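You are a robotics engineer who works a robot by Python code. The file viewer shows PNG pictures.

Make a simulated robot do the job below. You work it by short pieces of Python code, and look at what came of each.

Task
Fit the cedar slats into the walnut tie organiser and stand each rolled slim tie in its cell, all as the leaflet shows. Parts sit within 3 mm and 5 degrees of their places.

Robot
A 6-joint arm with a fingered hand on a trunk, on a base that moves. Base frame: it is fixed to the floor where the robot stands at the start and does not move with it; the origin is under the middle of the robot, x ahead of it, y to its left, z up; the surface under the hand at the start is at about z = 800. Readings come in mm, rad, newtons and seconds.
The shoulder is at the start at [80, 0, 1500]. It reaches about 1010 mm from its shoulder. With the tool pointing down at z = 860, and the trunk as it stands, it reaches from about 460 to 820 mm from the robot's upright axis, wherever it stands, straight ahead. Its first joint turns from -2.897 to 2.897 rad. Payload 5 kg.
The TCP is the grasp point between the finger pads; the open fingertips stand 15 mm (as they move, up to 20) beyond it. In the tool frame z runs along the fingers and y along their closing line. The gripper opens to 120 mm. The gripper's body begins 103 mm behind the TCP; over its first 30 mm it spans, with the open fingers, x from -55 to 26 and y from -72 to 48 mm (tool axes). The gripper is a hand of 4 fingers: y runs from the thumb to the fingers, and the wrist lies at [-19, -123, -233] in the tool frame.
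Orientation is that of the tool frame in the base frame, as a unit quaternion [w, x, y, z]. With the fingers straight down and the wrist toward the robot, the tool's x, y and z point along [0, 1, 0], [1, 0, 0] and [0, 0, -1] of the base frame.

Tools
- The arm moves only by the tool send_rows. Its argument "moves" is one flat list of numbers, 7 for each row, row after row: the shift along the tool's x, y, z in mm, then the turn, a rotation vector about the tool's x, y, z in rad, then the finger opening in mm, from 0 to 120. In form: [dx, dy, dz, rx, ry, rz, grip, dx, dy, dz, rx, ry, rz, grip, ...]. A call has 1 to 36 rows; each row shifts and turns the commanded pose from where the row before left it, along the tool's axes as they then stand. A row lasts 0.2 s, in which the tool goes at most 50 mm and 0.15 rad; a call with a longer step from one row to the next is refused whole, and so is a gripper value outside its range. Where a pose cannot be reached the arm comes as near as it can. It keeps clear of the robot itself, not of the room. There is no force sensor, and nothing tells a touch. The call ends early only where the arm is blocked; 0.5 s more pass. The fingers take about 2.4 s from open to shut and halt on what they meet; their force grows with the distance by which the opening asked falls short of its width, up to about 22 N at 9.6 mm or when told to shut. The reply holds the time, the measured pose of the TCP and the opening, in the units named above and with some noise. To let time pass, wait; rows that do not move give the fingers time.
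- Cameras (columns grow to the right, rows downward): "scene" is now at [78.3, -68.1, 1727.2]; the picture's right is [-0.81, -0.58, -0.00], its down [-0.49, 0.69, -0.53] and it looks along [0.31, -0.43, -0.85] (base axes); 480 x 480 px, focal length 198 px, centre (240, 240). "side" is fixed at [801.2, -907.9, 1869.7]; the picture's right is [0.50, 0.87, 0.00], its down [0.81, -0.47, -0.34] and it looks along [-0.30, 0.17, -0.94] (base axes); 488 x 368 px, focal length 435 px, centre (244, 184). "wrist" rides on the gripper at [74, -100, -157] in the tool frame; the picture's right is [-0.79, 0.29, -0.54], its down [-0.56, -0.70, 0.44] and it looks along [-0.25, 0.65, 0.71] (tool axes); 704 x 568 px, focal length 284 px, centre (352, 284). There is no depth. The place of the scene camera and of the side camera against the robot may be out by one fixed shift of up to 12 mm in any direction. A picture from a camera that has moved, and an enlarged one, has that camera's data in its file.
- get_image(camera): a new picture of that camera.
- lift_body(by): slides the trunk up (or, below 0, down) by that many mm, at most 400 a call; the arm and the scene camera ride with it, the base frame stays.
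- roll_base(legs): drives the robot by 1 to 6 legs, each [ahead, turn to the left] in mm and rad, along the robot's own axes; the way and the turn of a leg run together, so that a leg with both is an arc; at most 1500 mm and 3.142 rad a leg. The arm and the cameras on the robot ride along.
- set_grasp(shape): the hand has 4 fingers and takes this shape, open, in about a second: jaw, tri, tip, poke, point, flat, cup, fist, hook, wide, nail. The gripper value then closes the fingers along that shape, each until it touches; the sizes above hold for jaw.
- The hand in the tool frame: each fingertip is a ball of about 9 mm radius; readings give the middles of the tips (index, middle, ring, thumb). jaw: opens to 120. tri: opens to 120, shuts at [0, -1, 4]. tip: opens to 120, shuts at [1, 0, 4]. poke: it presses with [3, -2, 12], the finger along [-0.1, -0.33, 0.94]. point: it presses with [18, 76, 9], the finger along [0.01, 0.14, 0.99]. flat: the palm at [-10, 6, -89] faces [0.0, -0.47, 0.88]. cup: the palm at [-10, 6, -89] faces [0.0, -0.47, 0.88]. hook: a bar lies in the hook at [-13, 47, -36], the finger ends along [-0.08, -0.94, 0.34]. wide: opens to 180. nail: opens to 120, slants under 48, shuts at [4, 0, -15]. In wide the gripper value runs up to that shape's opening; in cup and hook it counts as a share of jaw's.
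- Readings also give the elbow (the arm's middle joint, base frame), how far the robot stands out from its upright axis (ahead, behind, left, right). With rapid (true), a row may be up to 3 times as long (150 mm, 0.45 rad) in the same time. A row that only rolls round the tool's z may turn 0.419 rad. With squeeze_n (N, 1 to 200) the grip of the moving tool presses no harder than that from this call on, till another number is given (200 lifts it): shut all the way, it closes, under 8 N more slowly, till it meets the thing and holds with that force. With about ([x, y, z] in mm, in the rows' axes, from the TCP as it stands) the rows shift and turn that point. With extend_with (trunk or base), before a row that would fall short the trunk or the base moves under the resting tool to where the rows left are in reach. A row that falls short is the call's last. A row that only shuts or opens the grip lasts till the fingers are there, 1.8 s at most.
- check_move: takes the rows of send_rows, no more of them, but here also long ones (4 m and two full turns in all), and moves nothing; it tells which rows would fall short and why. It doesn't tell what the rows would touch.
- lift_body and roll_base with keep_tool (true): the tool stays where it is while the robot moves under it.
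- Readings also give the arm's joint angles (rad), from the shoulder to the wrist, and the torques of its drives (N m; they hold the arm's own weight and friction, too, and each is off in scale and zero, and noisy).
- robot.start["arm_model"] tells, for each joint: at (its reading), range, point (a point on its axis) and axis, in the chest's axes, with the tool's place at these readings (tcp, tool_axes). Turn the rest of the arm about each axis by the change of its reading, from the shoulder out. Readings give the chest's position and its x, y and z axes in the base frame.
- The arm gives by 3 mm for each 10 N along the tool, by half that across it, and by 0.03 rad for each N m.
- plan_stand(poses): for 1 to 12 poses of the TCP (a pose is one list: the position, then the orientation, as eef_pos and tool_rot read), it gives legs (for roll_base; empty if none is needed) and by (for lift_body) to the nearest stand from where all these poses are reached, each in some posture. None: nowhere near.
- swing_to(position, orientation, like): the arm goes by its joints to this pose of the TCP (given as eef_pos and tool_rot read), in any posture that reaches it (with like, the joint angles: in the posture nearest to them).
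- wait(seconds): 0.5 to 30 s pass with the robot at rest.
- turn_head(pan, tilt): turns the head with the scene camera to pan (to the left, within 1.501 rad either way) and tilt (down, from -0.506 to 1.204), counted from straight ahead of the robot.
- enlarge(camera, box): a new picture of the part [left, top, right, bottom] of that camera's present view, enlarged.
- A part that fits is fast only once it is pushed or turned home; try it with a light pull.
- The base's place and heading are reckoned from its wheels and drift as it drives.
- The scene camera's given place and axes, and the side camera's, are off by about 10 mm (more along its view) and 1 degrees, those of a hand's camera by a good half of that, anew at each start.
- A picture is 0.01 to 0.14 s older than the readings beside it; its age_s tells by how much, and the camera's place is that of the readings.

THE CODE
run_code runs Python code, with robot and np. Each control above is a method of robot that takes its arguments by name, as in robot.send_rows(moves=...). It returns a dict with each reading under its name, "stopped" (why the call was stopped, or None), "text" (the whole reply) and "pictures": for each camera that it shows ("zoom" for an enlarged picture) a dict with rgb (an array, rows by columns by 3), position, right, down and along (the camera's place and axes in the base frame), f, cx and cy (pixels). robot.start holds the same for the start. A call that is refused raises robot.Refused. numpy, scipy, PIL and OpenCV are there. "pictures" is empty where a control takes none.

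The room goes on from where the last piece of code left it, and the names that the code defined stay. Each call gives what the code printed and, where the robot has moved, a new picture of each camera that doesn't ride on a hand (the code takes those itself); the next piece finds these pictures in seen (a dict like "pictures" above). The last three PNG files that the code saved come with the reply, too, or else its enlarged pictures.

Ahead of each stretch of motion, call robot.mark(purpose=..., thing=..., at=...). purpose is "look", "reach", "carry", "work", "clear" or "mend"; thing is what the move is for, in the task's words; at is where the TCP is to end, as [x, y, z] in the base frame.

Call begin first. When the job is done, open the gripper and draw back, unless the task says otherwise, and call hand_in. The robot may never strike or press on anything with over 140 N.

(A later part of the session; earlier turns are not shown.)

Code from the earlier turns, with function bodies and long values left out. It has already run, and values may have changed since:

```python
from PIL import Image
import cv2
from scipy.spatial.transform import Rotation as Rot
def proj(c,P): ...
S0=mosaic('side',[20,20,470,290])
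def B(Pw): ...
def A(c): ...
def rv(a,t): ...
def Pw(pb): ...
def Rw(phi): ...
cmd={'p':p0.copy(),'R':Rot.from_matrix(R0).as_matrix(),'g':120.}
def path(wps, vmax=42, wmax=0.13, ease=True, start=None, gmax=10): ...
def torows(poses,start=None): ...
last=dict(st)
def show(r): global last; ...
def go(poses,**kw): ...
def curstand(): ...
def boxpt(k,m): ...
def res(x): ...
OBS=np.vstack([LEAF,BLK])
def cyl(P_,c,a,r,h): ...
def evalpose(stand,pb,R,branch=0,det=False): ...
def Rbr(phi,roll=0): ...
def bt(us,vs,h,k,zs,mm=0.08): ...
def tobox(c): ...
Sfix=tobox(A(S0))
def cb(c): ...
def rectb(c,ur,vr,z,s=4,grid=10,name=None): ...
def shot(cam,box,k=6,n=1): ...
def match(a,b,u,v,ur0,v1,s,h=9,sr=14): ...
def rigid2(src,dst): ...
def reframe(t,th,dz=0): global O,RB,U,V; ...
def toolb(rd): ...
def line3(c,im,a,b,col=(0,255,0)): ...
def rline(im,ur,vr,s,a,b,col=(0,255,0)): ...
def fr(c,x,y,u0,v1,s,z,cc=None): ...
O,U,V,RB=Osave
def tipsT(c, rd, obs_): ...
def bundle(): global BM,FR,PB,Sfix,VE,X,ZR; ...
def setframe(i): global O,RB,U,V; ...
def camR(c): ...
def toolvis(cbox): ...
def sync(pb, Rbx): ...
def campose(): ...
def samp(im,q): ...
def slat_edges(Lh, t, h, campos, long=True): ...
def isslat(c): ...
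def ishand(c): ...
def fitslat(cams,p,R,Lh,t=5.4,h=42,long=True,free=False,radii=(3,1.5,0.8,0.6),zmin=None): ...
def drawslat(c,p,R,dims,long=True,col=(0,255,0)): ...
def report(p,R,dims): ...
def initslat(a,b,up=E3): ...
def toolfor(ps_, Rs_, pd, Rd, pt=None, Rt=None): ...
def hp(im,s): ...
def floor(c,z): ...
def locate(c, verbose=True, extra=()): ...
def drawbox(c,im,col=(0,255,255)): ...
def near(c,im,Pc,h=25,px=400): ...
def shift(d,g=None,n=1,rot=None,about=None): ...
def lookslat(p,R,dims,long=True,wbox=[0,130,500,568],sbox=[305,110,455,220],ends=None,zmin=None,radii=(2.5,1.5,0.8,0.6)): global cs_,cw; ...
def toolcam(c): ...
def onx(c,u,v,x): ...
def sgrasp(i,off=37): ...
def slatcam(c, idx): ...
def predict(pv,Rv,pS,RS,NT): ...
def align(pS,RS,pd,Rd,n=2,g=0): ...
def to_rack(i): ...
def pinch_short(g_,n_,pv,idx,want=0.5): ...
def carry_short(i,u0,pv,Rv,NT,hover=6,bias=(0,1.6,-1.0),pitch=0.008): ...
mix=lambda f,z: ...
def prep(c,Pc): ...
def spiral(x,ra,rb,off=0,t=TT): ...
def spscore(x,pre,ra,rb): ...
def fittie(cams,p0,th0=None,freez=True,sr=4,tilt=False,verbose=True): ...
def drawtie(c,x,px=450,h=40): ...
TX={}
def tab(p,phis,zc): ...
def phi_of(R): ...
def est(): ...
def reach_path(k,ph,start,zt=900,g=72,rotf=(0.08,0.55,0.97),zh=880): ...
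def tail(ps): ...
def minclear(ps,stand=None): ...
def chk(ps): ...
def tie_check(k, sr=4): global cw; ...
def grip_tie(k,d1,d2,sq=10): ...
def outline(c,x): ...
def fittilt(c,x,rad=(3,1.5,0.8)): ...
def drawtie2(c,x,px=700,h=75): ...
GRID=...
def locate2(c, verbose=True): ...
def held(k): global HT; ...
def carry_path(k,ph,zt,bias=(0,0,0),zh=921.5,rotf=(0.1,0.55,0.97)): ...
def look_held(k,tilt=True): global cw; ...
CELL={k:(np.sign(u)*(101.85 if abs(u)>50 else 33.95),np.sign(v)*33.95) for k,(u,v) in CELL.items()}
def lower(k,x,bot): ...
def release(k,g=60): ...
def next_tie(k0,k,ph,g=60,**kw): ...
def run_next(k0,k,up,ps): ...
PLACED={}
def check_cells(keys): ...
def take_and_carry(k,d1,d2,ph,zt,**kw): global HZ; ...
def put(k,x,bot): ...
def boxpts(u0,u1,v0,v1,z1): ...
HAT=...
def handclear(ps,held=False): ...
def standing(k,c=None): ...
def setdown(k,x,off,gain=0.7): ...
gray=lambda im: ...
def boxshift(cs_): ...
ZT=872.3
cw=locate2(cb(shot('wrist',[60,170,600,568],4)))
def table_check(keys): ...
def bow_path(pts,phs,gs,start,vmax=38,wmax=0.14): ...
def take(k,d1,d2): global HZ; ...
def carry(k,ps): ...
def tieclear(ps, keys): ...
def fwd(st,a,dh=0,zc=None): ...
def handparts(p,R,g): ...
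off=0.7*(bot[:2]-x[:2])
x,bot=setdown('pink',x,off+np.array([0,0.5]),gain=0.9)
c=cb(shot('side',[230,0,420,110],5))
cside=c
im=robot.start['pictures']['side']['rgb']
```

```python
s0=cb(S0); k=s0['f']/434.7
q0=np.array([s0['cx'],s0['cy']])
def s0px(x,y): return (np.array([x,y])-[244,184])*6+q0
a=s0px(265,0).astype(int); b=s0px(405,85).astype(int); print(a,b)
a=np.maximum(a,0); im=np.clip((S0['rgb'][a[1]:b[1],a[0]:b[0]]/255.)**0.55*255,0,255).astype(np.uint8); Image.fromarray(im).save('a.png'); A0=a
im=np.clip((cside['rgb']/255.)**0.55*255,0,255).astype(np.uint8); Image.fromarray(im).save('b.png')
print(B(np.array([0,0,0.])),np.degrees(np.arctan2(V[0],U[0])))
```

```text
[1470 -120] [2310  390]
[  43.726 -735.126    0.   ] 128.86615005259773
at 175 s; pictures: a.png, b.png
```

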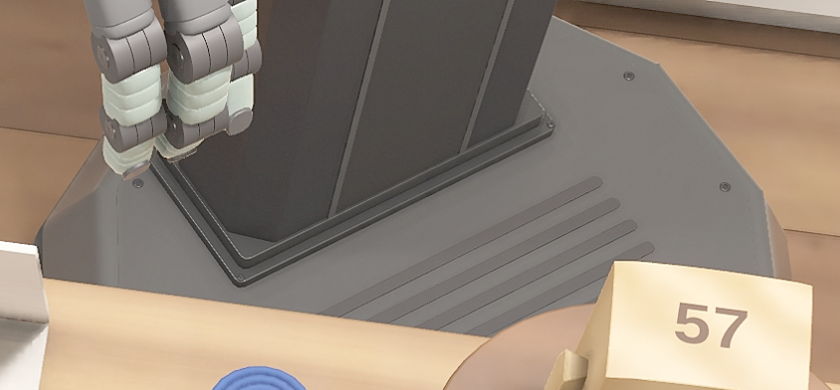

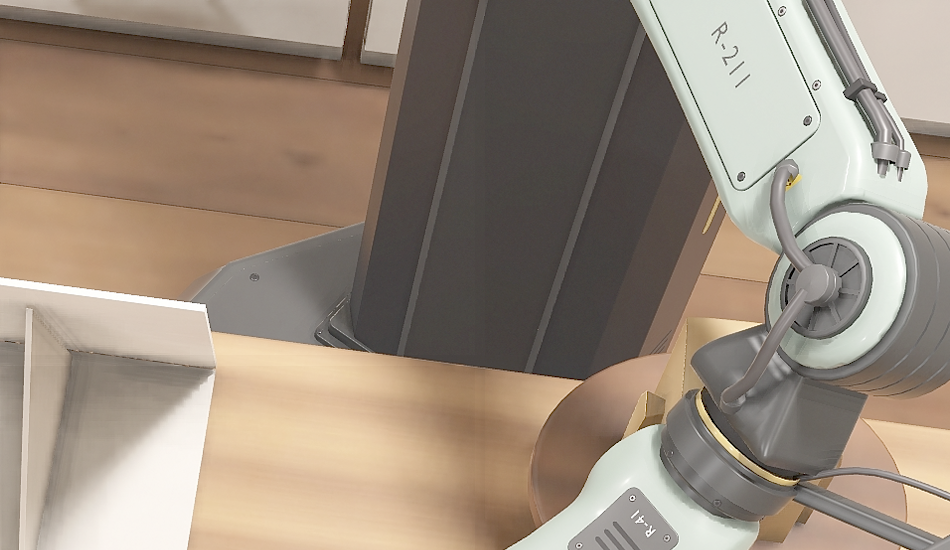

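```python
def rayz(c,px,z):
    d=c['along']+(px[0]-c['cx'])/c['f']*c['right']+(px[1]-c['cy'])/c['f']*c['down']; return c['position']+d*(z-c['position'][2])/d[2]
for z in(200,250,300,350):
    print(z,[Pw(rayz(s0,np.array(p)+A0,z)).round(0).tolist()[:2] for p in[(240,286),(556,131),(331,216),(465,151),(275,240),(226,232),(517,123)]])
def bearing(c,p1,p2):
    a=rayz(c,p1,500)[:2]-c['position'][:2]; b=rayz(c,p2,500)[:2]-c['position'][:2]; a/=np.linalg.norm(a); b/=np.linalg.norm(b); return (a+b)/2
st=curstand(); h=np.radians(st[2]); Rn=np.array([[np.cos(h),-np.sin(h)],[np.sin(h),np.cos(h)]]); cn=Rn.T@(cside['position'][:2]-np.array(st[:2]))
h0=np.radians(128.866); R0=np.array([[np.cos(h0),-np.sin(h0)],[np.sin(h0),np.cos(h0)]]); c0=R0.T@(s0['position'][:2]-np.array([43.7,-735.1]))
for n,(pa,pb_),(qa,qb) in[('right rail',((331,216),(386,0)),((401,355),(483,0))),('left rail',((465,151),(510,0)),((529,372),(642,30)))]:
    d0=R0.T@bearing(s0,np.array(pa)+A0,np.array(pb_)+A0); dn=Rn.T@bearing(cside,qa,qb)
    t=np.linalg.solve(np.stack([d0,-dn],1),cn-c0); print(n,c0+t[0]*d0)
for n,qa,qb in[('right silhouette',(352,300),(409,0)),('right front edge',(362,345),(423,0)),('left front edge',(593,372),(690,120)),('left chamfer',(640,355),(700,200))]:
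    dn=Rn.T@bearing(cside,qa,qb); print(n,[(cn+dn*(xx-cn[0])/dn[0]).round(0) for xx in(-60,-20,20,60)])
```

```text
200 [[-87.0, -111.0], [-85.0, 176.0], [-106.0, -17.0], [-104.0, 105.0], [-108.0, -66.0], [-133.0, -95.0], [-106.0, 154.0]]
250 [[-60.0, -136.0], [-58.0, 143.0], [-79.0, -45.0], [-77.0, 74.0], [-81.0, -92.0], [-105.0, -119.0], [-79.0, 122.0]]
300 [[-34.0, -160.0], [-32.0, 110.0], [-51.0, -72.0], [-50.0, 43.0], [-54.0, -118.0], [-77.0, -144.0], [-52.0, 90.0]]
350 [[-7.0, -184.0], [-6.0, 77.0], [-24.0, -99.0], [-23.0, 12.0], [-27.0, -143.0], [-49.0, -169.0], [-25.0, 57.0]]
right rail [-62.512 -60.946]
left rail [-61.924  54.372]
right silhouette [array([ -60., -116.]), array([-20., -94.]), array([ 20., -72.]), array([ 60., -49.])]
right front edge [array([ -60., -102.]), array([-20., -80.]), array([ 20., -58.]), array([ 60., -37.])]
left front edge [array([-60., 106.]), array([-20., 119.]), array([ 20., 132.]), array([ 60., 146.])]
left chamfer [array([-60., 134.]), array([-20., 146.]), array([ 20., 158.]), array([ 60., 171.])]
at 175 s; pictures: none, as the robot has not moved
```

```python
Image.fromarray(robot.start['pictures']['scene']['rgb']).resize((1200,1200),Image.BICUBIC).save('a.png')
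Image.fromarray(robot.start['pictures']['wrist']['rgb']).resize((1408,1136),Image.BICUBIC).save('b.png')
Image.fromarray(robot.get_image(camera='wrist')['pictures']['wrist']['rgb']).resize((1408,1136),Image.BICUBIC).save('c.png')
```

```text
at 175 s; pictures: a.png, b.png, c.png
```

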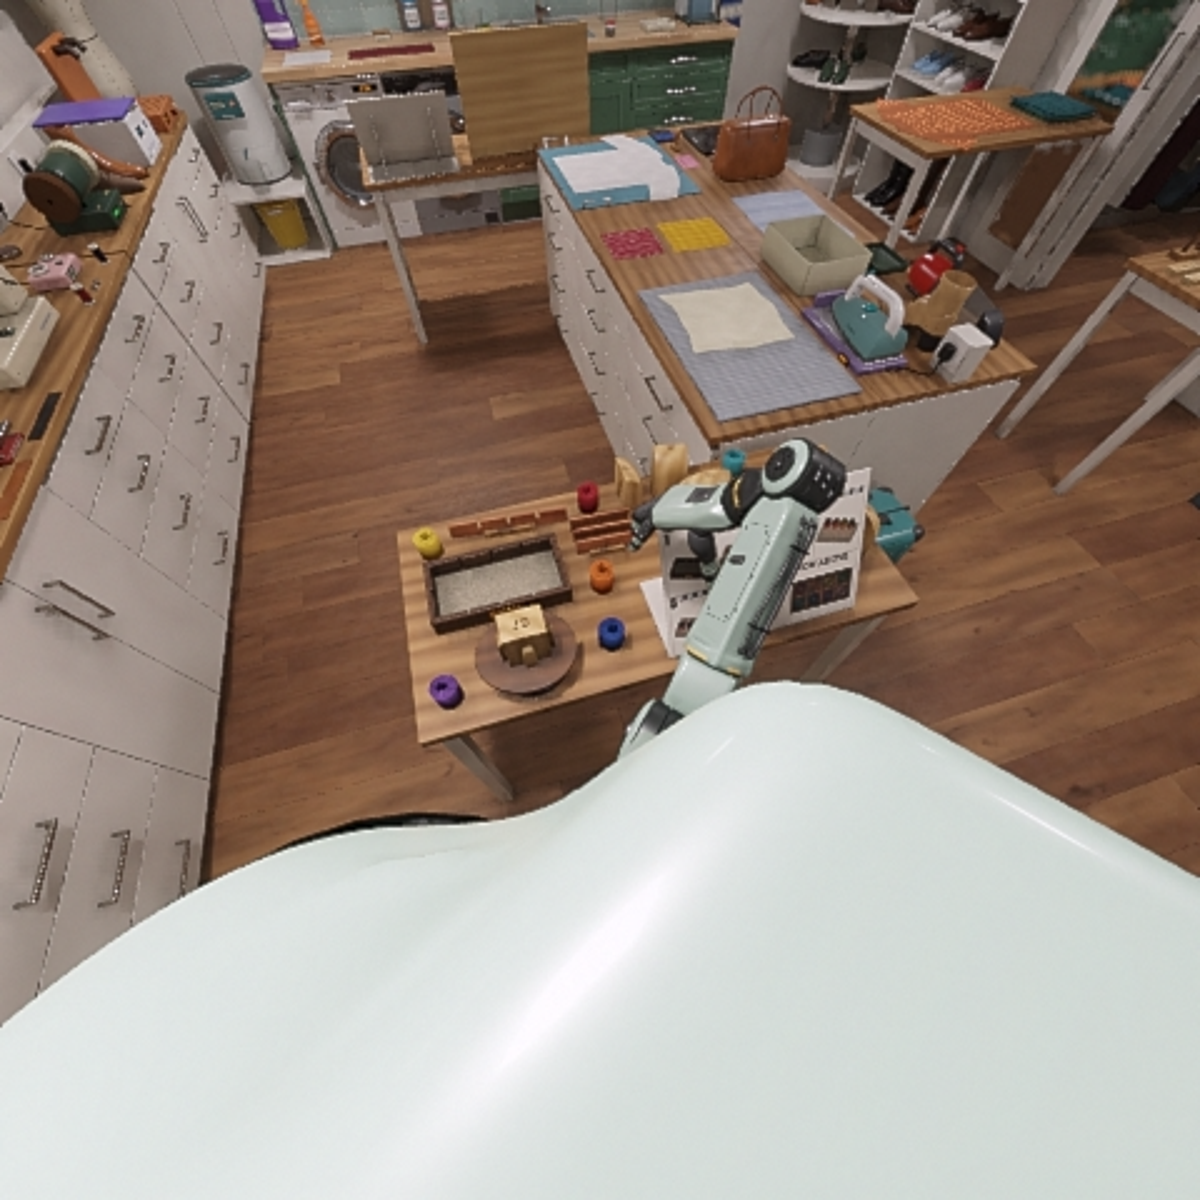

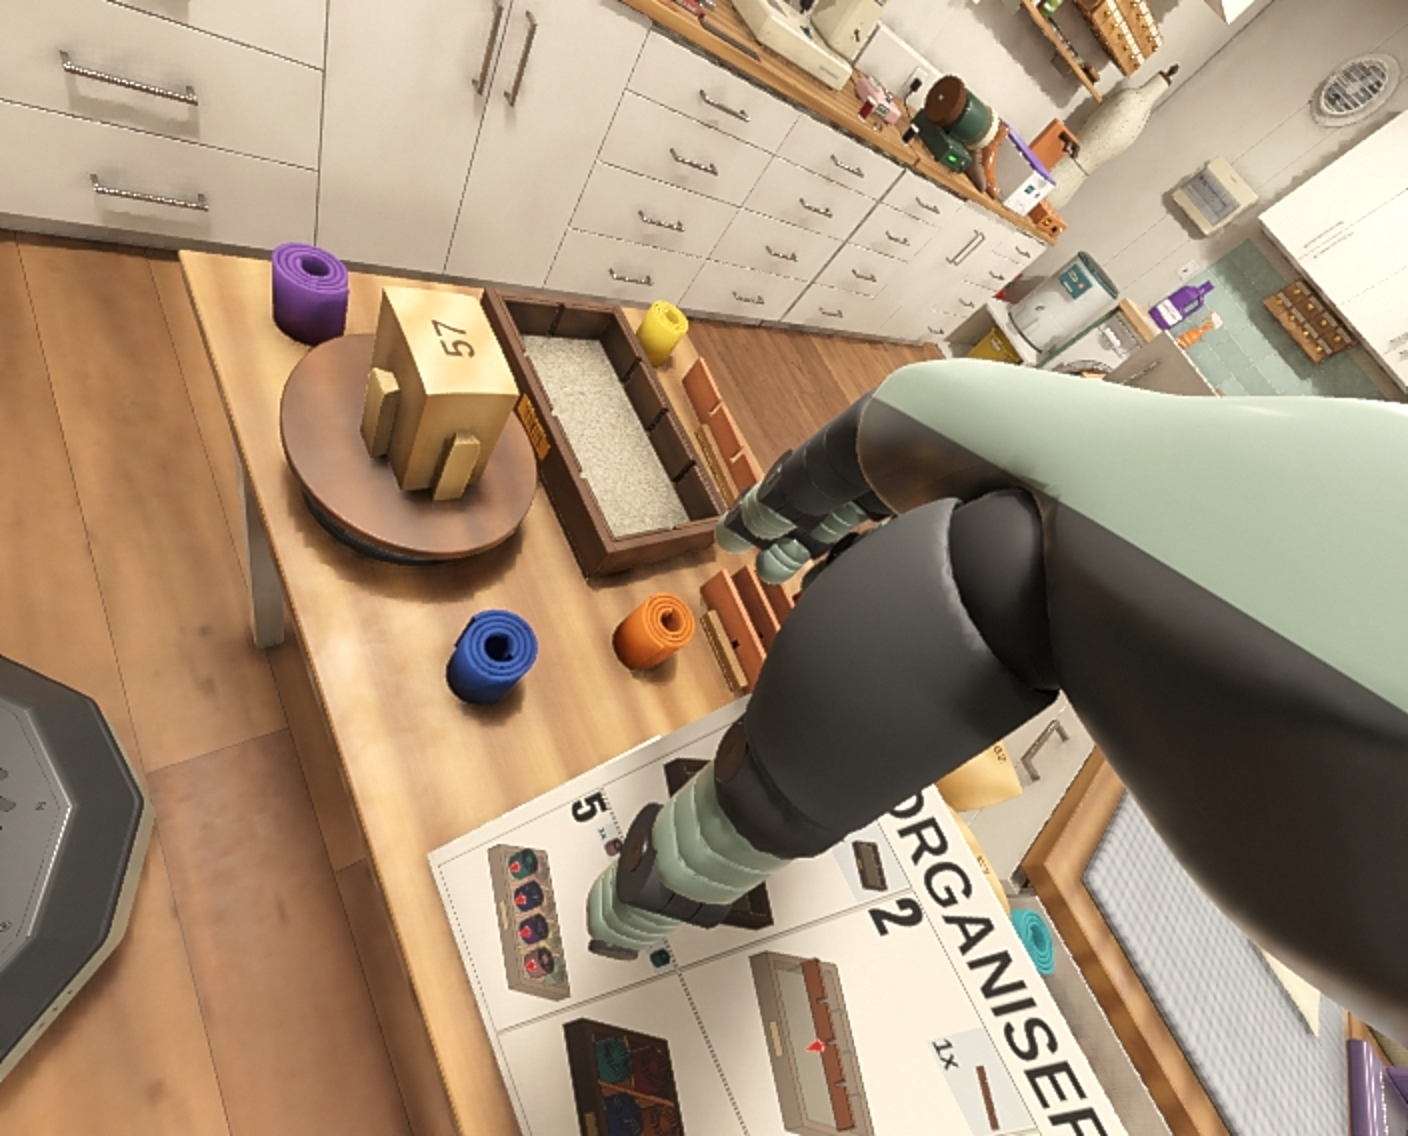

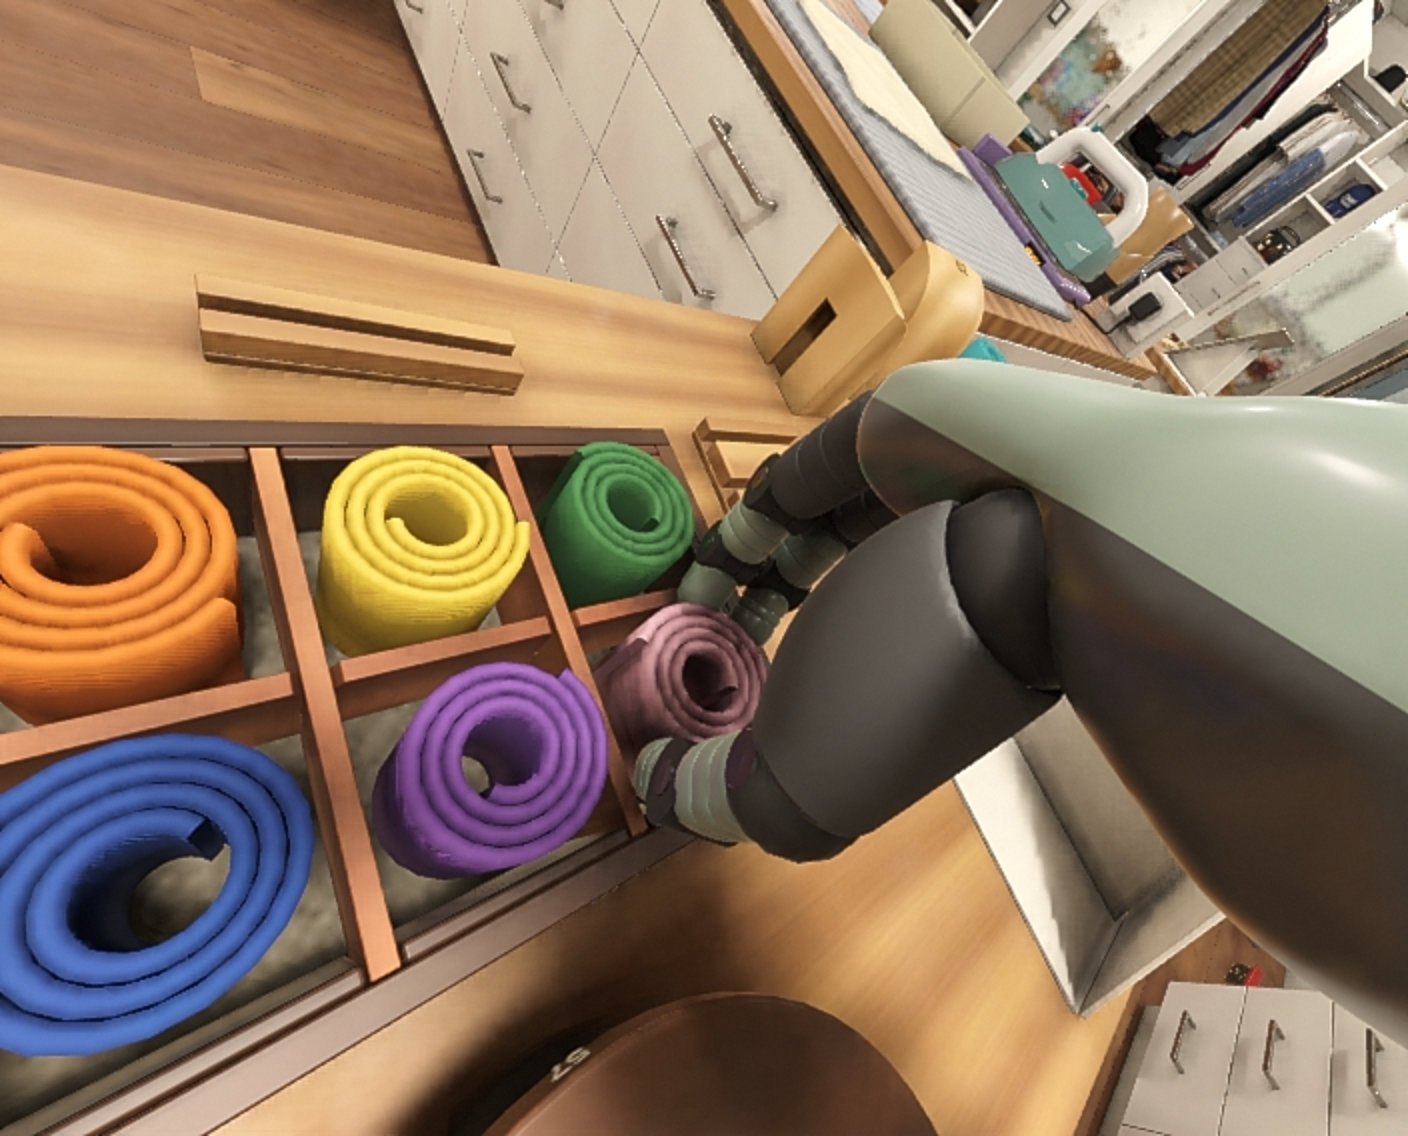

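```python
print('hat tops',HAT[:,2].max(), [ (u0,v0,HAT[np.linalg.norm(HAT[:,:2]-[u0,v0],axis=1)<25][:,2].max()) for u0,v0 in[(530,90),(480,170),(380,170),(780,80)]])
st=curstand(); tt=TX['teal']; ct=CELL['teal']
def teal_reach(start,ph,p0):
    return bow_path([(p0[0]+60,p0[1]+14,952),(400,135,962),(540,170,956),(618,181,925),(tt[0],tt[1],880)],[38,24,ph+2,ph,ph],[62,68,72,72,72],start,vmax=42)
def teal_carry(start,ph,php=144):
    p1=B(start['p'])
    W=[((p1[0],p1[1],p1[2]+24),ph),((622,180,955),ph),((560,172,992),ph+1),((400,140,992),ph+14),((220,80,975),ph+55),((40,10,958),php-28),((-80,-28,951),php-3),((-103,-35,942),php),((ct[0]-1,ct[1]-1,922),php)]
    return path([(Pw(p),Rw(f),0) for p,f in W],vmax=40,wmax=0.14,start=start)
for a in(130,140,150,160):
    s=fwd(st,a); h=np.radians(st[2]); p0=np.array([110+a*np.cos(h),-30+a*np.sin(h),935])
    for ph in(10,15,20):
        ps=teal_reach(dict(p=Pw(p0),R=Rw(42),g=60),ph,p0); fin=[(Pw(tt[:3]),Rw(ph),72)]
        pc=teal_carry(dict(p=Pw(tt[:3]),R=Rw(ph),g=0),ph)
        print(a,ph,'reach',minclear(ps+fin,s),handclear(ps+fin),'carry',minclear(pc,s),handclear(pc,True))
e=evalpose(fwd(st,140),np.r_[ct,872],RB.T@Rw(144)); print(e[0].round(2),e[3].round(0))
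```

```text
hat tops 919.0 [(530, 90, np.float64(904.0)), (480, 170, np.float64(919.0)), (380, 170, np.float64(904.0)), (780, 80, np.float64(904.0))]
130 10 reach (40, 'f1', 'joint margin', np.float64(0.06), 'rows', 15) 21 carry (49, 'f1', 'joint margin', np.float64(0.28), 'rows', 26) -16
130 15 reach (40, 'f1', 'joint margin', np.float64(0.19), 'rows', 15) 21 carry (49, 'f1', 'joint margin', np.float64(0.35), 'rows', 25) -16
130 20 reach (40, 'f1', 'joint margin', np.float64(0.27), 'rows', 15) 21 carry (50, 'f1', 'joint margin', np.float64(0.41), 'rows', 25) -16
140 10 reach (38, 'f1', 'joint margin', np.float64(0.22), 'rows', 15) 21 carry (47, 'f1', 'joint margin', np.float64(0.38), 'rows', 26) -16
140 15 reach (38, 'f1', 'joint margin', np.float64(0.3), 'rows', 15) 21 carry (47, 'f1', 'joint margin', np.float64(0.44), 'rows', 25) -16
140 20 reach (37, 'f1', 'joint margin', np.float64(0.36), 'rows', 15) 21 carry (48, 'f1', 'joint margin', np.float64(0.48), 'rows', 25) -16
150 10 reach (36, 'f1', 'joint margin', np.float64(0.33), 'rows', 15) 21 carry (45, 'f1', 'joint margin', np.float64(0.46), 'rows', 26) -16
150 15 reach (36, 'f1', 'joint margin', np.float64(0.39), 'rows', 15) 21 carry (45, 'f1', 'joint margin', np.float64(0.51), 'rows', 25) -16
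150 20 reach (36, 'f1', 'joint margin', np.float64(0.44), 'rows', 15) 21 carry (46, 'f1', 'joint margin', np.float64(0.55), 'rows', 25) -16
160 10 reach (33, 'f1', 'joint margin', np.float64(0.41), 'rows', 14) 22 carry (43, 'f1', 'joint margin', np.float64(0.45), 'rows', 26) -16
160 15 reach (34, 'f1', 'joint margin', np.float64(0.47), 'rows', 14) 22 carry (44, 'f1', 'joint margin', np.float64(0.5), 'rows', 25) -16
160 20 reach (34, 'f1', 'joint margin', np.float64(0.49), 'rows', 14) 21 carry (43, 'f1', 'joint margin', np.float64(0.54), 'rows', 25) -16
[-1.26  0.01  0.    1.55  0.17 -0.94 -0.28] [[ 261. -380. 1657.]
 [ 261. -380. 1552.]
 [ 260. -379. 1430.]
 [ 232. -347. 1145.]
 [ 161. -265. 1106.]
 [   9.  -91. 1105.]
 [ -25.  -66. 1049.]]
at 175 s; pictures: none, as the robot has not moved
```

```python
def heldclear(ps,start):
    P=np.array([B(start['p'])]+[B(p) for p,R,g in ps]); t=np.linspace(0,len(P)-1,len(P)*6); P=np.stack([np.interp(t,np.arange(len(P)),P[:,i]) for i in range(3)],1); O2=np.vstack([HAT,OBS]); m=1e9
    for p in P:
        dh=np.maximum(np.linalg.norm(O2[:,:2]-p[:2],axis=1)-28,0); dz=np.maximum(np.maximum(p[2]-61-O2[:,2],O2[:,2]-p[2]),0); m=min(m,np.hypot(dh,dz).min())
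    return round(m)
def teal_carry(start,ph,php=144):
    p1=B(start['p'])
    W=[((p1[0],p1[1],p1[2]+24),ph),((624,180,962),ph),((560,172,1004),ph+1),((400,140,1003),ph+14),((220,80,982),ph+55),((40,10,962),php-28),((-80,-28,954),php-3),((-103,-35,944),php),((ct[0]-1,ct[1]-1,924),php)]
    return path([(Pw(p),Rw(f),0) for p,f in W],vmax=40,wmax=0.14,start=start)
def teal_reach(start,ph,p0):
    return bow_path([(p0[0]+60,p0[1]+18,956),(400,145,970),(540,175,962),(620,181,925),(tt[0],tt[1],880)],[36,20,ph+1,ph,ph],[62,68,72,72,72],start,vmax=42)
a=140; s=fwd(st,a); p0=np.array([110+a*np.cos(h),-30+a*np.sin(h),935]); ph=15
ps=teal_reach(dict(p=Pw(p0),R=Rw(42),g=60),ph,p0); fin=[(Pw(tt[:3]),Rw(ph),72)]; s1=dict(p=Pw(tt[:3]),R=Rw(ph),g=0); pc=teal_carry(s1,ph)
for p,R,g in ps+fin: print(B(p).round(0),minclear([(p,R,g)],s)[:4],handclear([(p,R,g)]))
print('carry',minclear(pc,s),handclear(pc),heldclear(pc,s1))
print([minclear([(Pw(np.array([110+b*np.cos(h),-30+b*np.sin(h),935])),Rw(42),60)],fwd(st,b))[:2] for b in(0,35,70,105,140)])
```

```text
[201.  95. 943.] (105, 'f2', 'joint margin', np.float64(0.48)) 88
[237. 106. 955.] (92, 'f2', 'joint margin', np.float64(0.47)) 63
[275. 116. 961.] (78, 'f2', 'joint margin', np.float64(0.47)) 45
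[313. 125. 965.] (65, 'f1', 'joint margin', np.float64(0.47)) 46
[352. 134. 968.] (53, 'f1', 'joint margin', np.float64(0.47)) 39
[391. 143. 970.] (44, 'f1', 'joint margin', np.float64(0.49)) 36
[430. 152. 970.] (40, 'f1', 'joint margin', np.float64(0.52)) 36
[468. 162. 968.] (42, 'f1', 'joint margin', np.float64(0.57)) 33
[507. 170. 965.] (47, 'f1', 'joint margin', np.float64(0.62)) 31
[546. 176. 961.] (53, 'f1', 'joint margin', np.float64(0.68)) 26
[584. 179. 950.] (58, 'f1', 'joint margin', np.float64(0.76)) 31
[617. 181. 928.] (62, 'f1', 'joint margin', np.float64(0.71)) 47
[632. 182. 892.] (62, 'f1', 'joint margin', np.float64(0.51)) 43
[633. 182. 880.] (63, 'f1', 'joint margin', np.float64(0.44)) 37
[633. 182. 860.] (66, 'f1', 'joint margin', np.float64(0.3)) 30
carry (51, 'f1', 'joint margin', np.float64(0.43), 'rows', 26) 46 23
[(80, 'thumb'), (111, 'thumb'), (138, 'f2'), (138, 'f2'), (111, 'f2')]
at 175 s; pictures: none, as the robot has not moved
```

```python
up=release('pink',60)+shift((2,1,43),g=60)+shift((8,4,62),g=60); chk(up)
robot.mark(purpose='clear',thing='pink tie',at=[float(v) for v in up[-1][0]])
r=go(up); assert not r['stopped']
check_cells(['green','purple','pink'])
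robot.mark(purpose='reach',thing='teal tie',at=[float(v) for v in Pw((*TX['teal'][:2],860))])
before=dict(last); cmd0={k_:(v.copy() if hasattr(v,'copy') else v) for k_,v in cmd.items()}
r=robot.roll_base(legs=[[140,0]]); print(r['text']); show(r); print(curstand())
```

```text
(61, 'hand', 'joint margin', np.float64(0.5), 'rows', 5) every row is in reach
t 177.5 stopped None box [109.  -30.7 934.9] err(box) [-1.19 -1.87  0.15] rot err [-0.002 -0.001 -0.001] w 60.3 
 q [-0.946, 0.059, 0.0, 1.684, -0.606, -1.513, 1.197] chest [65.3, -184.9, 1551.9] 
 tips [[11.3, 38.7, 4.8], [-11.8, 39.4, 3.7], [-32.5, -8.4, -65.9], [-0.1, -39.7, 3.3]]
green off cell [ 0.31 -0.22] score 1.0
purple off cell [ 0.61 -0.66] score 0.99
pink off cell [0.68 0.12] score 0.63
time_s: 179.1
eef_pos: [556.4, -625.7, 937.5]
tool_rot: [0.002, 1.0, 0.03, -0.001]
gripper_width: 60.3
shape: tri
fingertips: [[11.3, 38.7, 4.8], [-11.8, 39.4, 3.7], [-32.5, -8.4, -65.9], [-0.1, -39.7, 3.3]]
joint angles: [-0.946, 0.061, 0.0, 1.682, -0.606, -1.513, 1.197]
joint torques: [-0.32, 14.24, 0.15, 10.18, -1.42, 0.96, 0.17]
elbow: [205.3, -413.7, 1149.3]
trunk travel left (down, up): [-831.0, 9.0]
robot x, y, heading: [119.5, -321.5, -1.225]
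stands out: [515.0, 296.0, 435.0, 338.0]
chest position: [112.9, -315.8, 1552.1]
chest axes: [[0.3404, -0.9403, 0.0026], [0.9403, 0.3405, -0.0001], [-0.0008, 0.0024, 1.0]]
head pan, tilt: [0.621, 1.002]
t 179.1 stopped None box [181.8  90.7 937.5] err(box) [ 71.6  119.6    2.75] rot err [ 0.001 -0.004  0.005] w 60.3 
 q [-0.946, 0.061, 0.0, 1.682, -0.606, -1.513, 1.197] chest [112.9, -315.8, 1552.1] 
 tips [[11.3, 38.7, 4.8], [-11.8, 39.4, 3.7], [-32.5, -8.4, -65.9], [-0.1, -39.7, 3.3]]
(np.float64(218.76766686872529), np.float64(-449.0546026773033), np.float64(58.76702020897283), np.float64(1552.1))
at 179 s; pictures: scene, side, c.png
```

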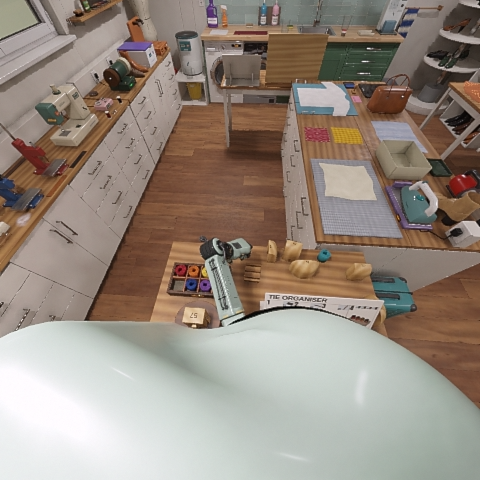

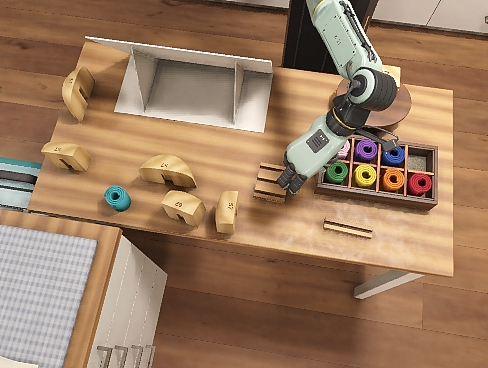

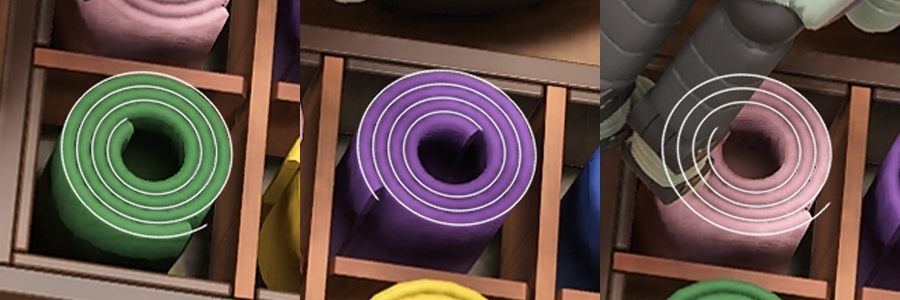

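```python
pe,Re=est(); print(pe, Rot.from_matrix(Re@(RB.T@Rw(42)).T).as_rotvec())
c=cb(shot('wrist',[0,140,704,568],2)); im=c['rgb'].copy()
for a_,b_ in GRID:
    P3=np.array([a_,b_],float)
    if ((P3-c['position'])@c['along']).min()>20:
        q=proj(c,P3); cv2.line(im,tuple(int(v) for v in q[0]),tuple(int(v) for v in q[1]),(0,255,255),1)
Image.fromarray(im).save('a.png'); cnow=c
table_check(['teal'])
```

```text
[182.04   90.919 937.514] [ 0.    -0.004  0.005]
teal [-0.04 -0.03  0.   -0.05] 0.98
at 179 s; pictures: a.png, c.png
```

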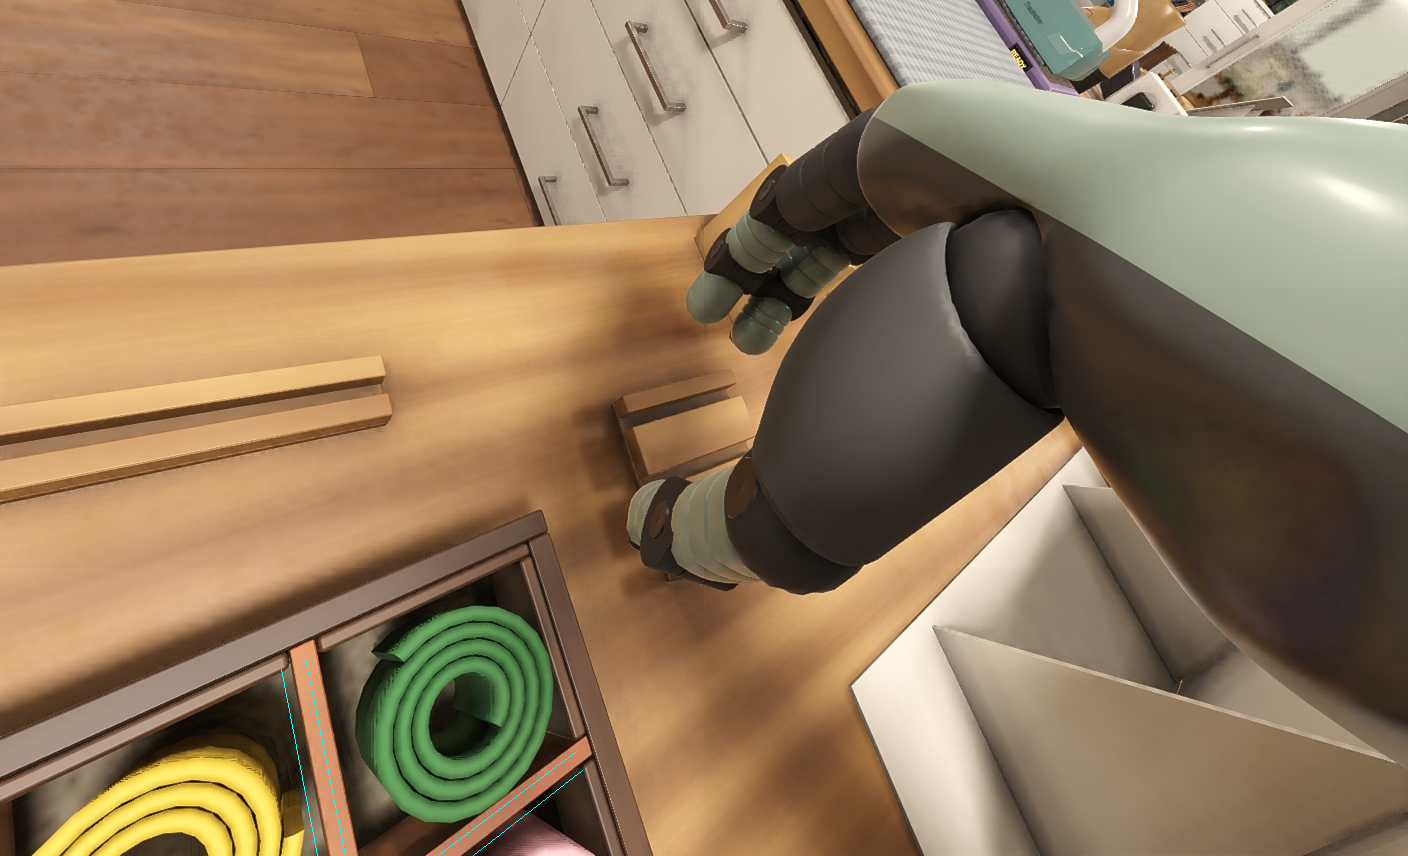

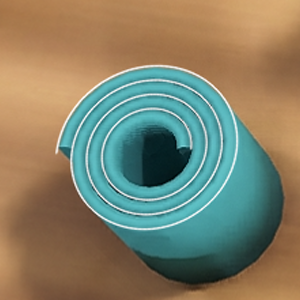

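```python
c=cb(shot('wrist',[60,330,400,568],4))
xx=fittie([c],(*CELL['green'],ZT),PLACED['green'][3],sr=6); dg=xx[:2]-PLACED['green'][:2]; print('green seen off by',dg)
c2=dict(c); c2['position']=c['position']-np.r_[dg,0]
c3=locate2(c2); print('cam shift',c3['position']-c['position']); print(toolvis(c3)[0],toolvis(c)[0])
Image.fromarray(drawtie2(c3,np.r_[PLACED['green'],0,0],900,80)).save('a.png')
```

```text
views [([105.09, 35.16, 872.3, 5.3], np.float64(1.0))] -> [105.09  35.16 872.3    5.3 ] 0
green seen off by [2.933 1.431]
  felt 0 edges 58 corr [ 0.599  0.299 -0.21  -0.     0.    -0.   ]
cam shift [-2.665 -1.984  0.34 ]
[179.678  89.067 937.881] [182.317  91.113 937.528]
at 179 s; pictures: a.png
```

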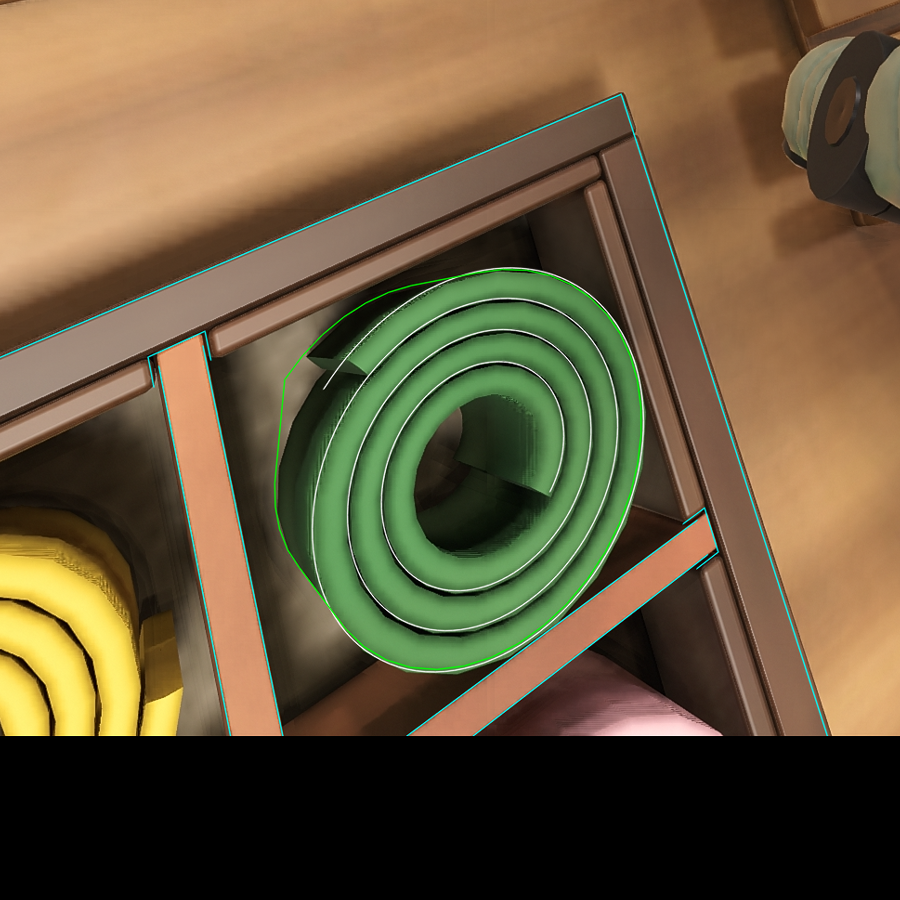

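```python
reframe((2.4,1.8),0); pe,Re=est(); print(pe)
sync(pe+np.array([0.6,0.9,-0.5]),rv(np.array([0,0,1.]),0.004)@(RB.T@Rw(42)) if False else Rot.from_rotvec([0,0,0.004]).as_matrix()@(RB.T@Rw(42)))
ps=teal_reach(cmd,15,pe); fin=[(Pw(tt[:3]),Rw(15),72)]; pc=teal_carry(dict(p=Pw(tt[:3]),R=Rw(15),g=0),15)
chk(ps+fin); print(handclear(ps+fin))
big=[ps[5],ps[-1],fin[0],pc[3],pc[8],pc[12],pc[16],pc[20],pc[-1],(Pw((*ct,872)),Rw(144),0)]
print(robot.check_move(moves=torows(big))['text'][:400])
```

```text
[179.64   89.119 937.514]
(41, 'f1', 'joint margin', np.float64(0.27), 'rows', 15) every row is in reach
26
every row is in reach
fingertips at the last pose, as now bent (base frame): [[672.0, -309.0, 866.0], [678.0, -330.0, 866.0], [638.0, -364.0, 936.0], [599.0, -340.0, 867.0]]
at 179 s; pictures: scene, side
```

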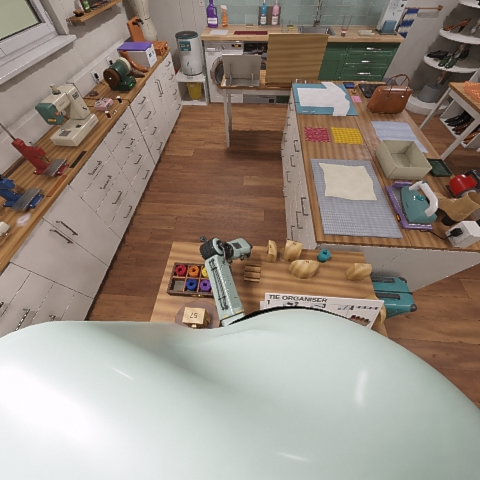

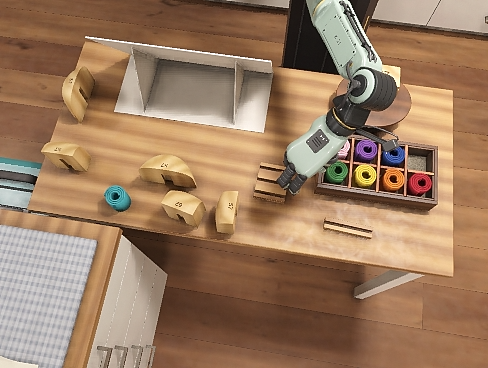

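```python
c0=cb(dict(robot.get_image(camera='side')['pictures']['side'],id='S'))
E=[rayz(c0,p,z).round(0) for p in[(121.7,229),(5,210)] for z in(880,950)]; print(E)
assert min(e[1] for e in E)>245
r=go(ps); assert not r['stopped']
d1,d2=tie_check('teal',sr=6); check_cells(['red','orange','yellow','green']); check_cells(['blue','purple','pink'])
```

```text
[array([589., 265., 880.]), array([566., 279., 950.]), array([875., 264., 880.]), array([831., 278., 950.])]
t 182.3 stopped None box [633.2 182.2 879.1] err(box) [ 0.06  0.33 -0.9 ] rot err [-0.005 -0.003  0.006] w 70.6 
 q [-0.075, 0.571, 0.0, 0.759, -0.583, -0.949, 1.084] chest [113.9, -319.6, 1552.3] 
 tips [[11.6, 43.9, 3.7], [-11.0, 44.9, 3.8], [-32.5, -8.4, -65.9], [-0.4, -46.3, 3.7]]
  views [([634.17, 177.16, 860.86, -3.02], np.float64(0.98))] -> [634.17 177.16 860.86  -3.02] 0
tie from TCP by wrist camera [ -1.71  -3.55 -19.56]  by readings [ -1.42   0.45 -19.56]
red off cell [0.56 0.1 ] score 0.98
orange off cell [-0.5   0.74] score 0.97
yellow off cell [-0.53  0.68] score 0.96
green off cell [ 0.26 -0.19] score 1.0
blue off cell [ 1.08 -0.19] score 0.99
purple off cell [ 0.52 -0.71] score 0.99
pink off cell [ 0.57 -0.26] score 0.95
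at 182 s; pictures: scene, side, a.png, c.png
```

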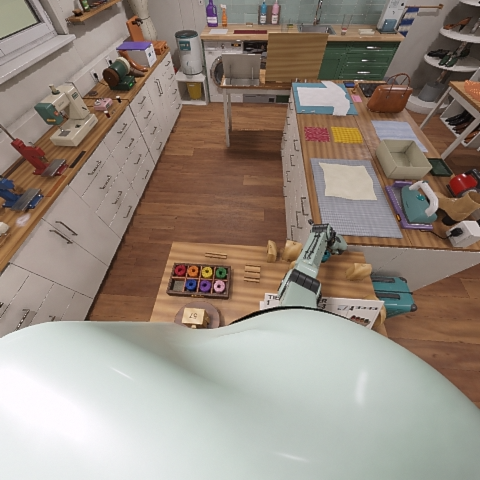

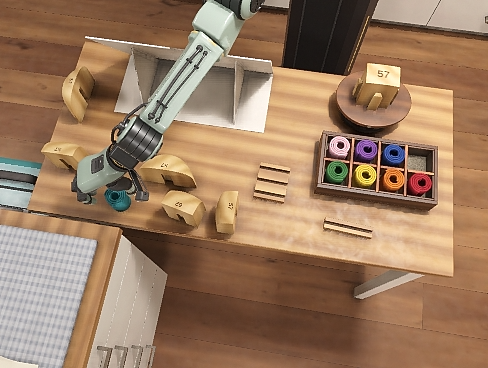

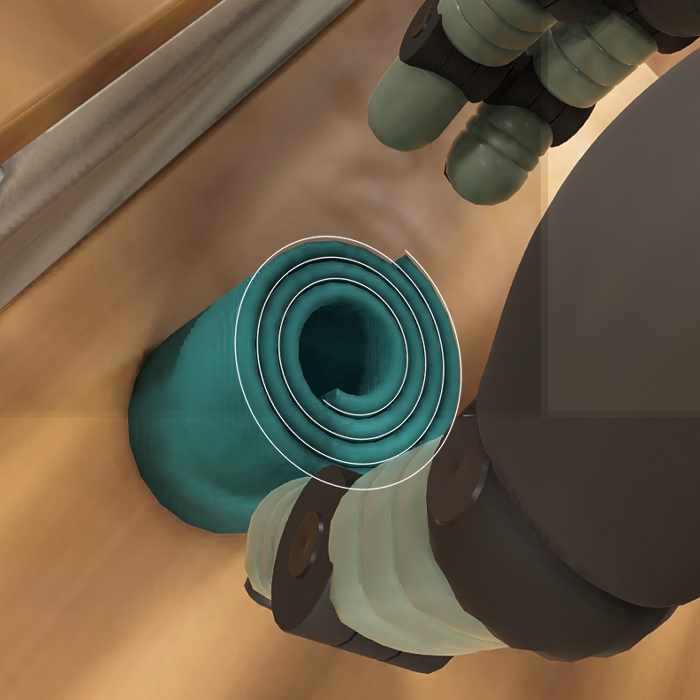

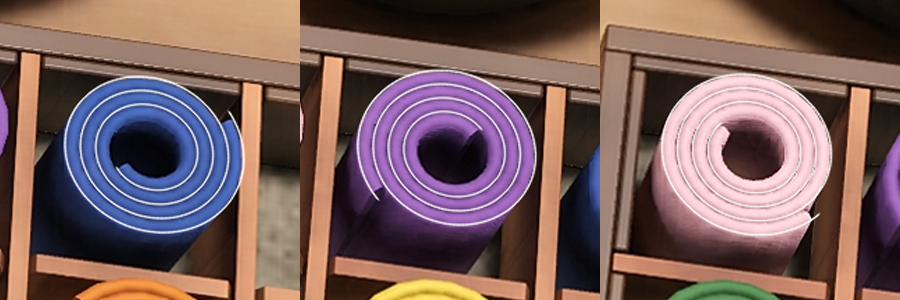

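```python
up_=np.array([0,0,0.6])
take('teal',d1+up_,0.7*d1+0.3*d2+up_)
pe,Re=est(); sync(pe,Re); s1=dict(cmd)
ps=teal_carry(cmd,15); tc=tieclear(ps,['red','orange','yellow','green','blue','purple','pink']); hc=heldclear(ps,cmd); print('ties',tc,'held',hc,'hand',handclear(ps),[B(p).round(0).tolist() for p,R,g in ps[-7:]])
chk(ps); assert tc>8 and hc>15 and handclear(ps)>20 and minclear(ps)[0]>25 and robot.check_move(moves=torows(ps))['text'].startswith('every row')
robot.mark(purpose='carry',thing='teal tie',at=[float(v) for v in Pw((*ct,871.5))])
r=go(ps); assert not r['stopped']
x,bot=look_held('teal')
```

```text
t 183.4 stopped None box [631.9 179.2 861. ] err(box) [0.48 0.33 0.46] rot err [-0.003 -0.004 -0.004] w 64.2 
 q [-0.077, 0.592, 0.0, 0.661, -0.62, -0.892, 1.15] chest [114.1, -319.9, 1552.3] 
 tips [[10.9, 40.6, 4.4], [-10.8, 41.3, 4.2], [-32.7, -8.1, -64.9], [0.6, -42.1, 3.0]]
t 184.7 stopped None box [631.7 179.  861.1] err(box) [0.25 0.14 0.56] rot err [-0.003 -0.004 -0.004] w 47.1 
 q [-0.077, 0.59, 0.0, 0.663, -0.62, -0.892, 1.15] chest [114.1, -319.7, 1552.3] 
 tips [[10.9, 31.6, 4.8], [-11.1, 32.7, 5.1], [-33.0, -8.6, -68.0], [-0.4, -33.6, 3.2]]
  views [([635.06, 179.13, 859.66, -3.01], np.float64(0.9))] -> [635.06 179.13 859.66  -3.01] 0
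tie from TCP by wrist camera [ 1.99  0.44 -0.36]  by readings [ 0.73  3.08 -0.36]
  tilt [-0.01  0.01] n 42
{'p': array([-0.074,  2.037,  0.358]), 'th': np.float64(-3.21923792173647), 'tilt0': array([ 0.013, -0.007, -0.   ])}
ties 10.1 held 23 hand 43 [[65.0, 19.0, 964.0], [32.0, 7.0, 961.0], [-4.0, -5.0, 960.0], [-41.0, -16.0, 958.0], [-77.0, -27.0, 954.0], [-103.0, -35.0, 936.0], [-103.0, -35.0, 924.0]]
(51, 'f1', 'joint margin', np.float64(0.46), 'rows', 26) every row is in reach
t 190.4 stopped None box [-103.4  -38.5  921.9] err(box) [-0.52 -3.55 -2.1 ] rot err [ 0.002  0.002 -0.   ] w 46.8 
 q [-1.271, -0.003, 0.0, 1.717, 0.147, -1.082, -0.244] chest [113.7, -320.1, 1552.3] 
 tips [[10.9, 31.6, 4.8], [-10.9, 32.2, 4.2], [-33.1, -5.4, -77.8], [-0.4, -33.6, 3.2]]
  felt 0 edges 144 corr [-0.412  2.56  -1.605  0.    -0.001  0.001]
  tilt [ 0.002 -0.005] n 47
tool [-100.38  -39.46  923.  ] cmd [-102.85  -34.95  924.  ] top [-101.77  -38.35  922.65] bottom [-101.47  -38.21  862.85] cell (np.float64(-101.85), np.float64(-33.95)) in hand [-0.08  1.77  0.36]
at 190 s; pictures: scene, side, b.png, a.png
```

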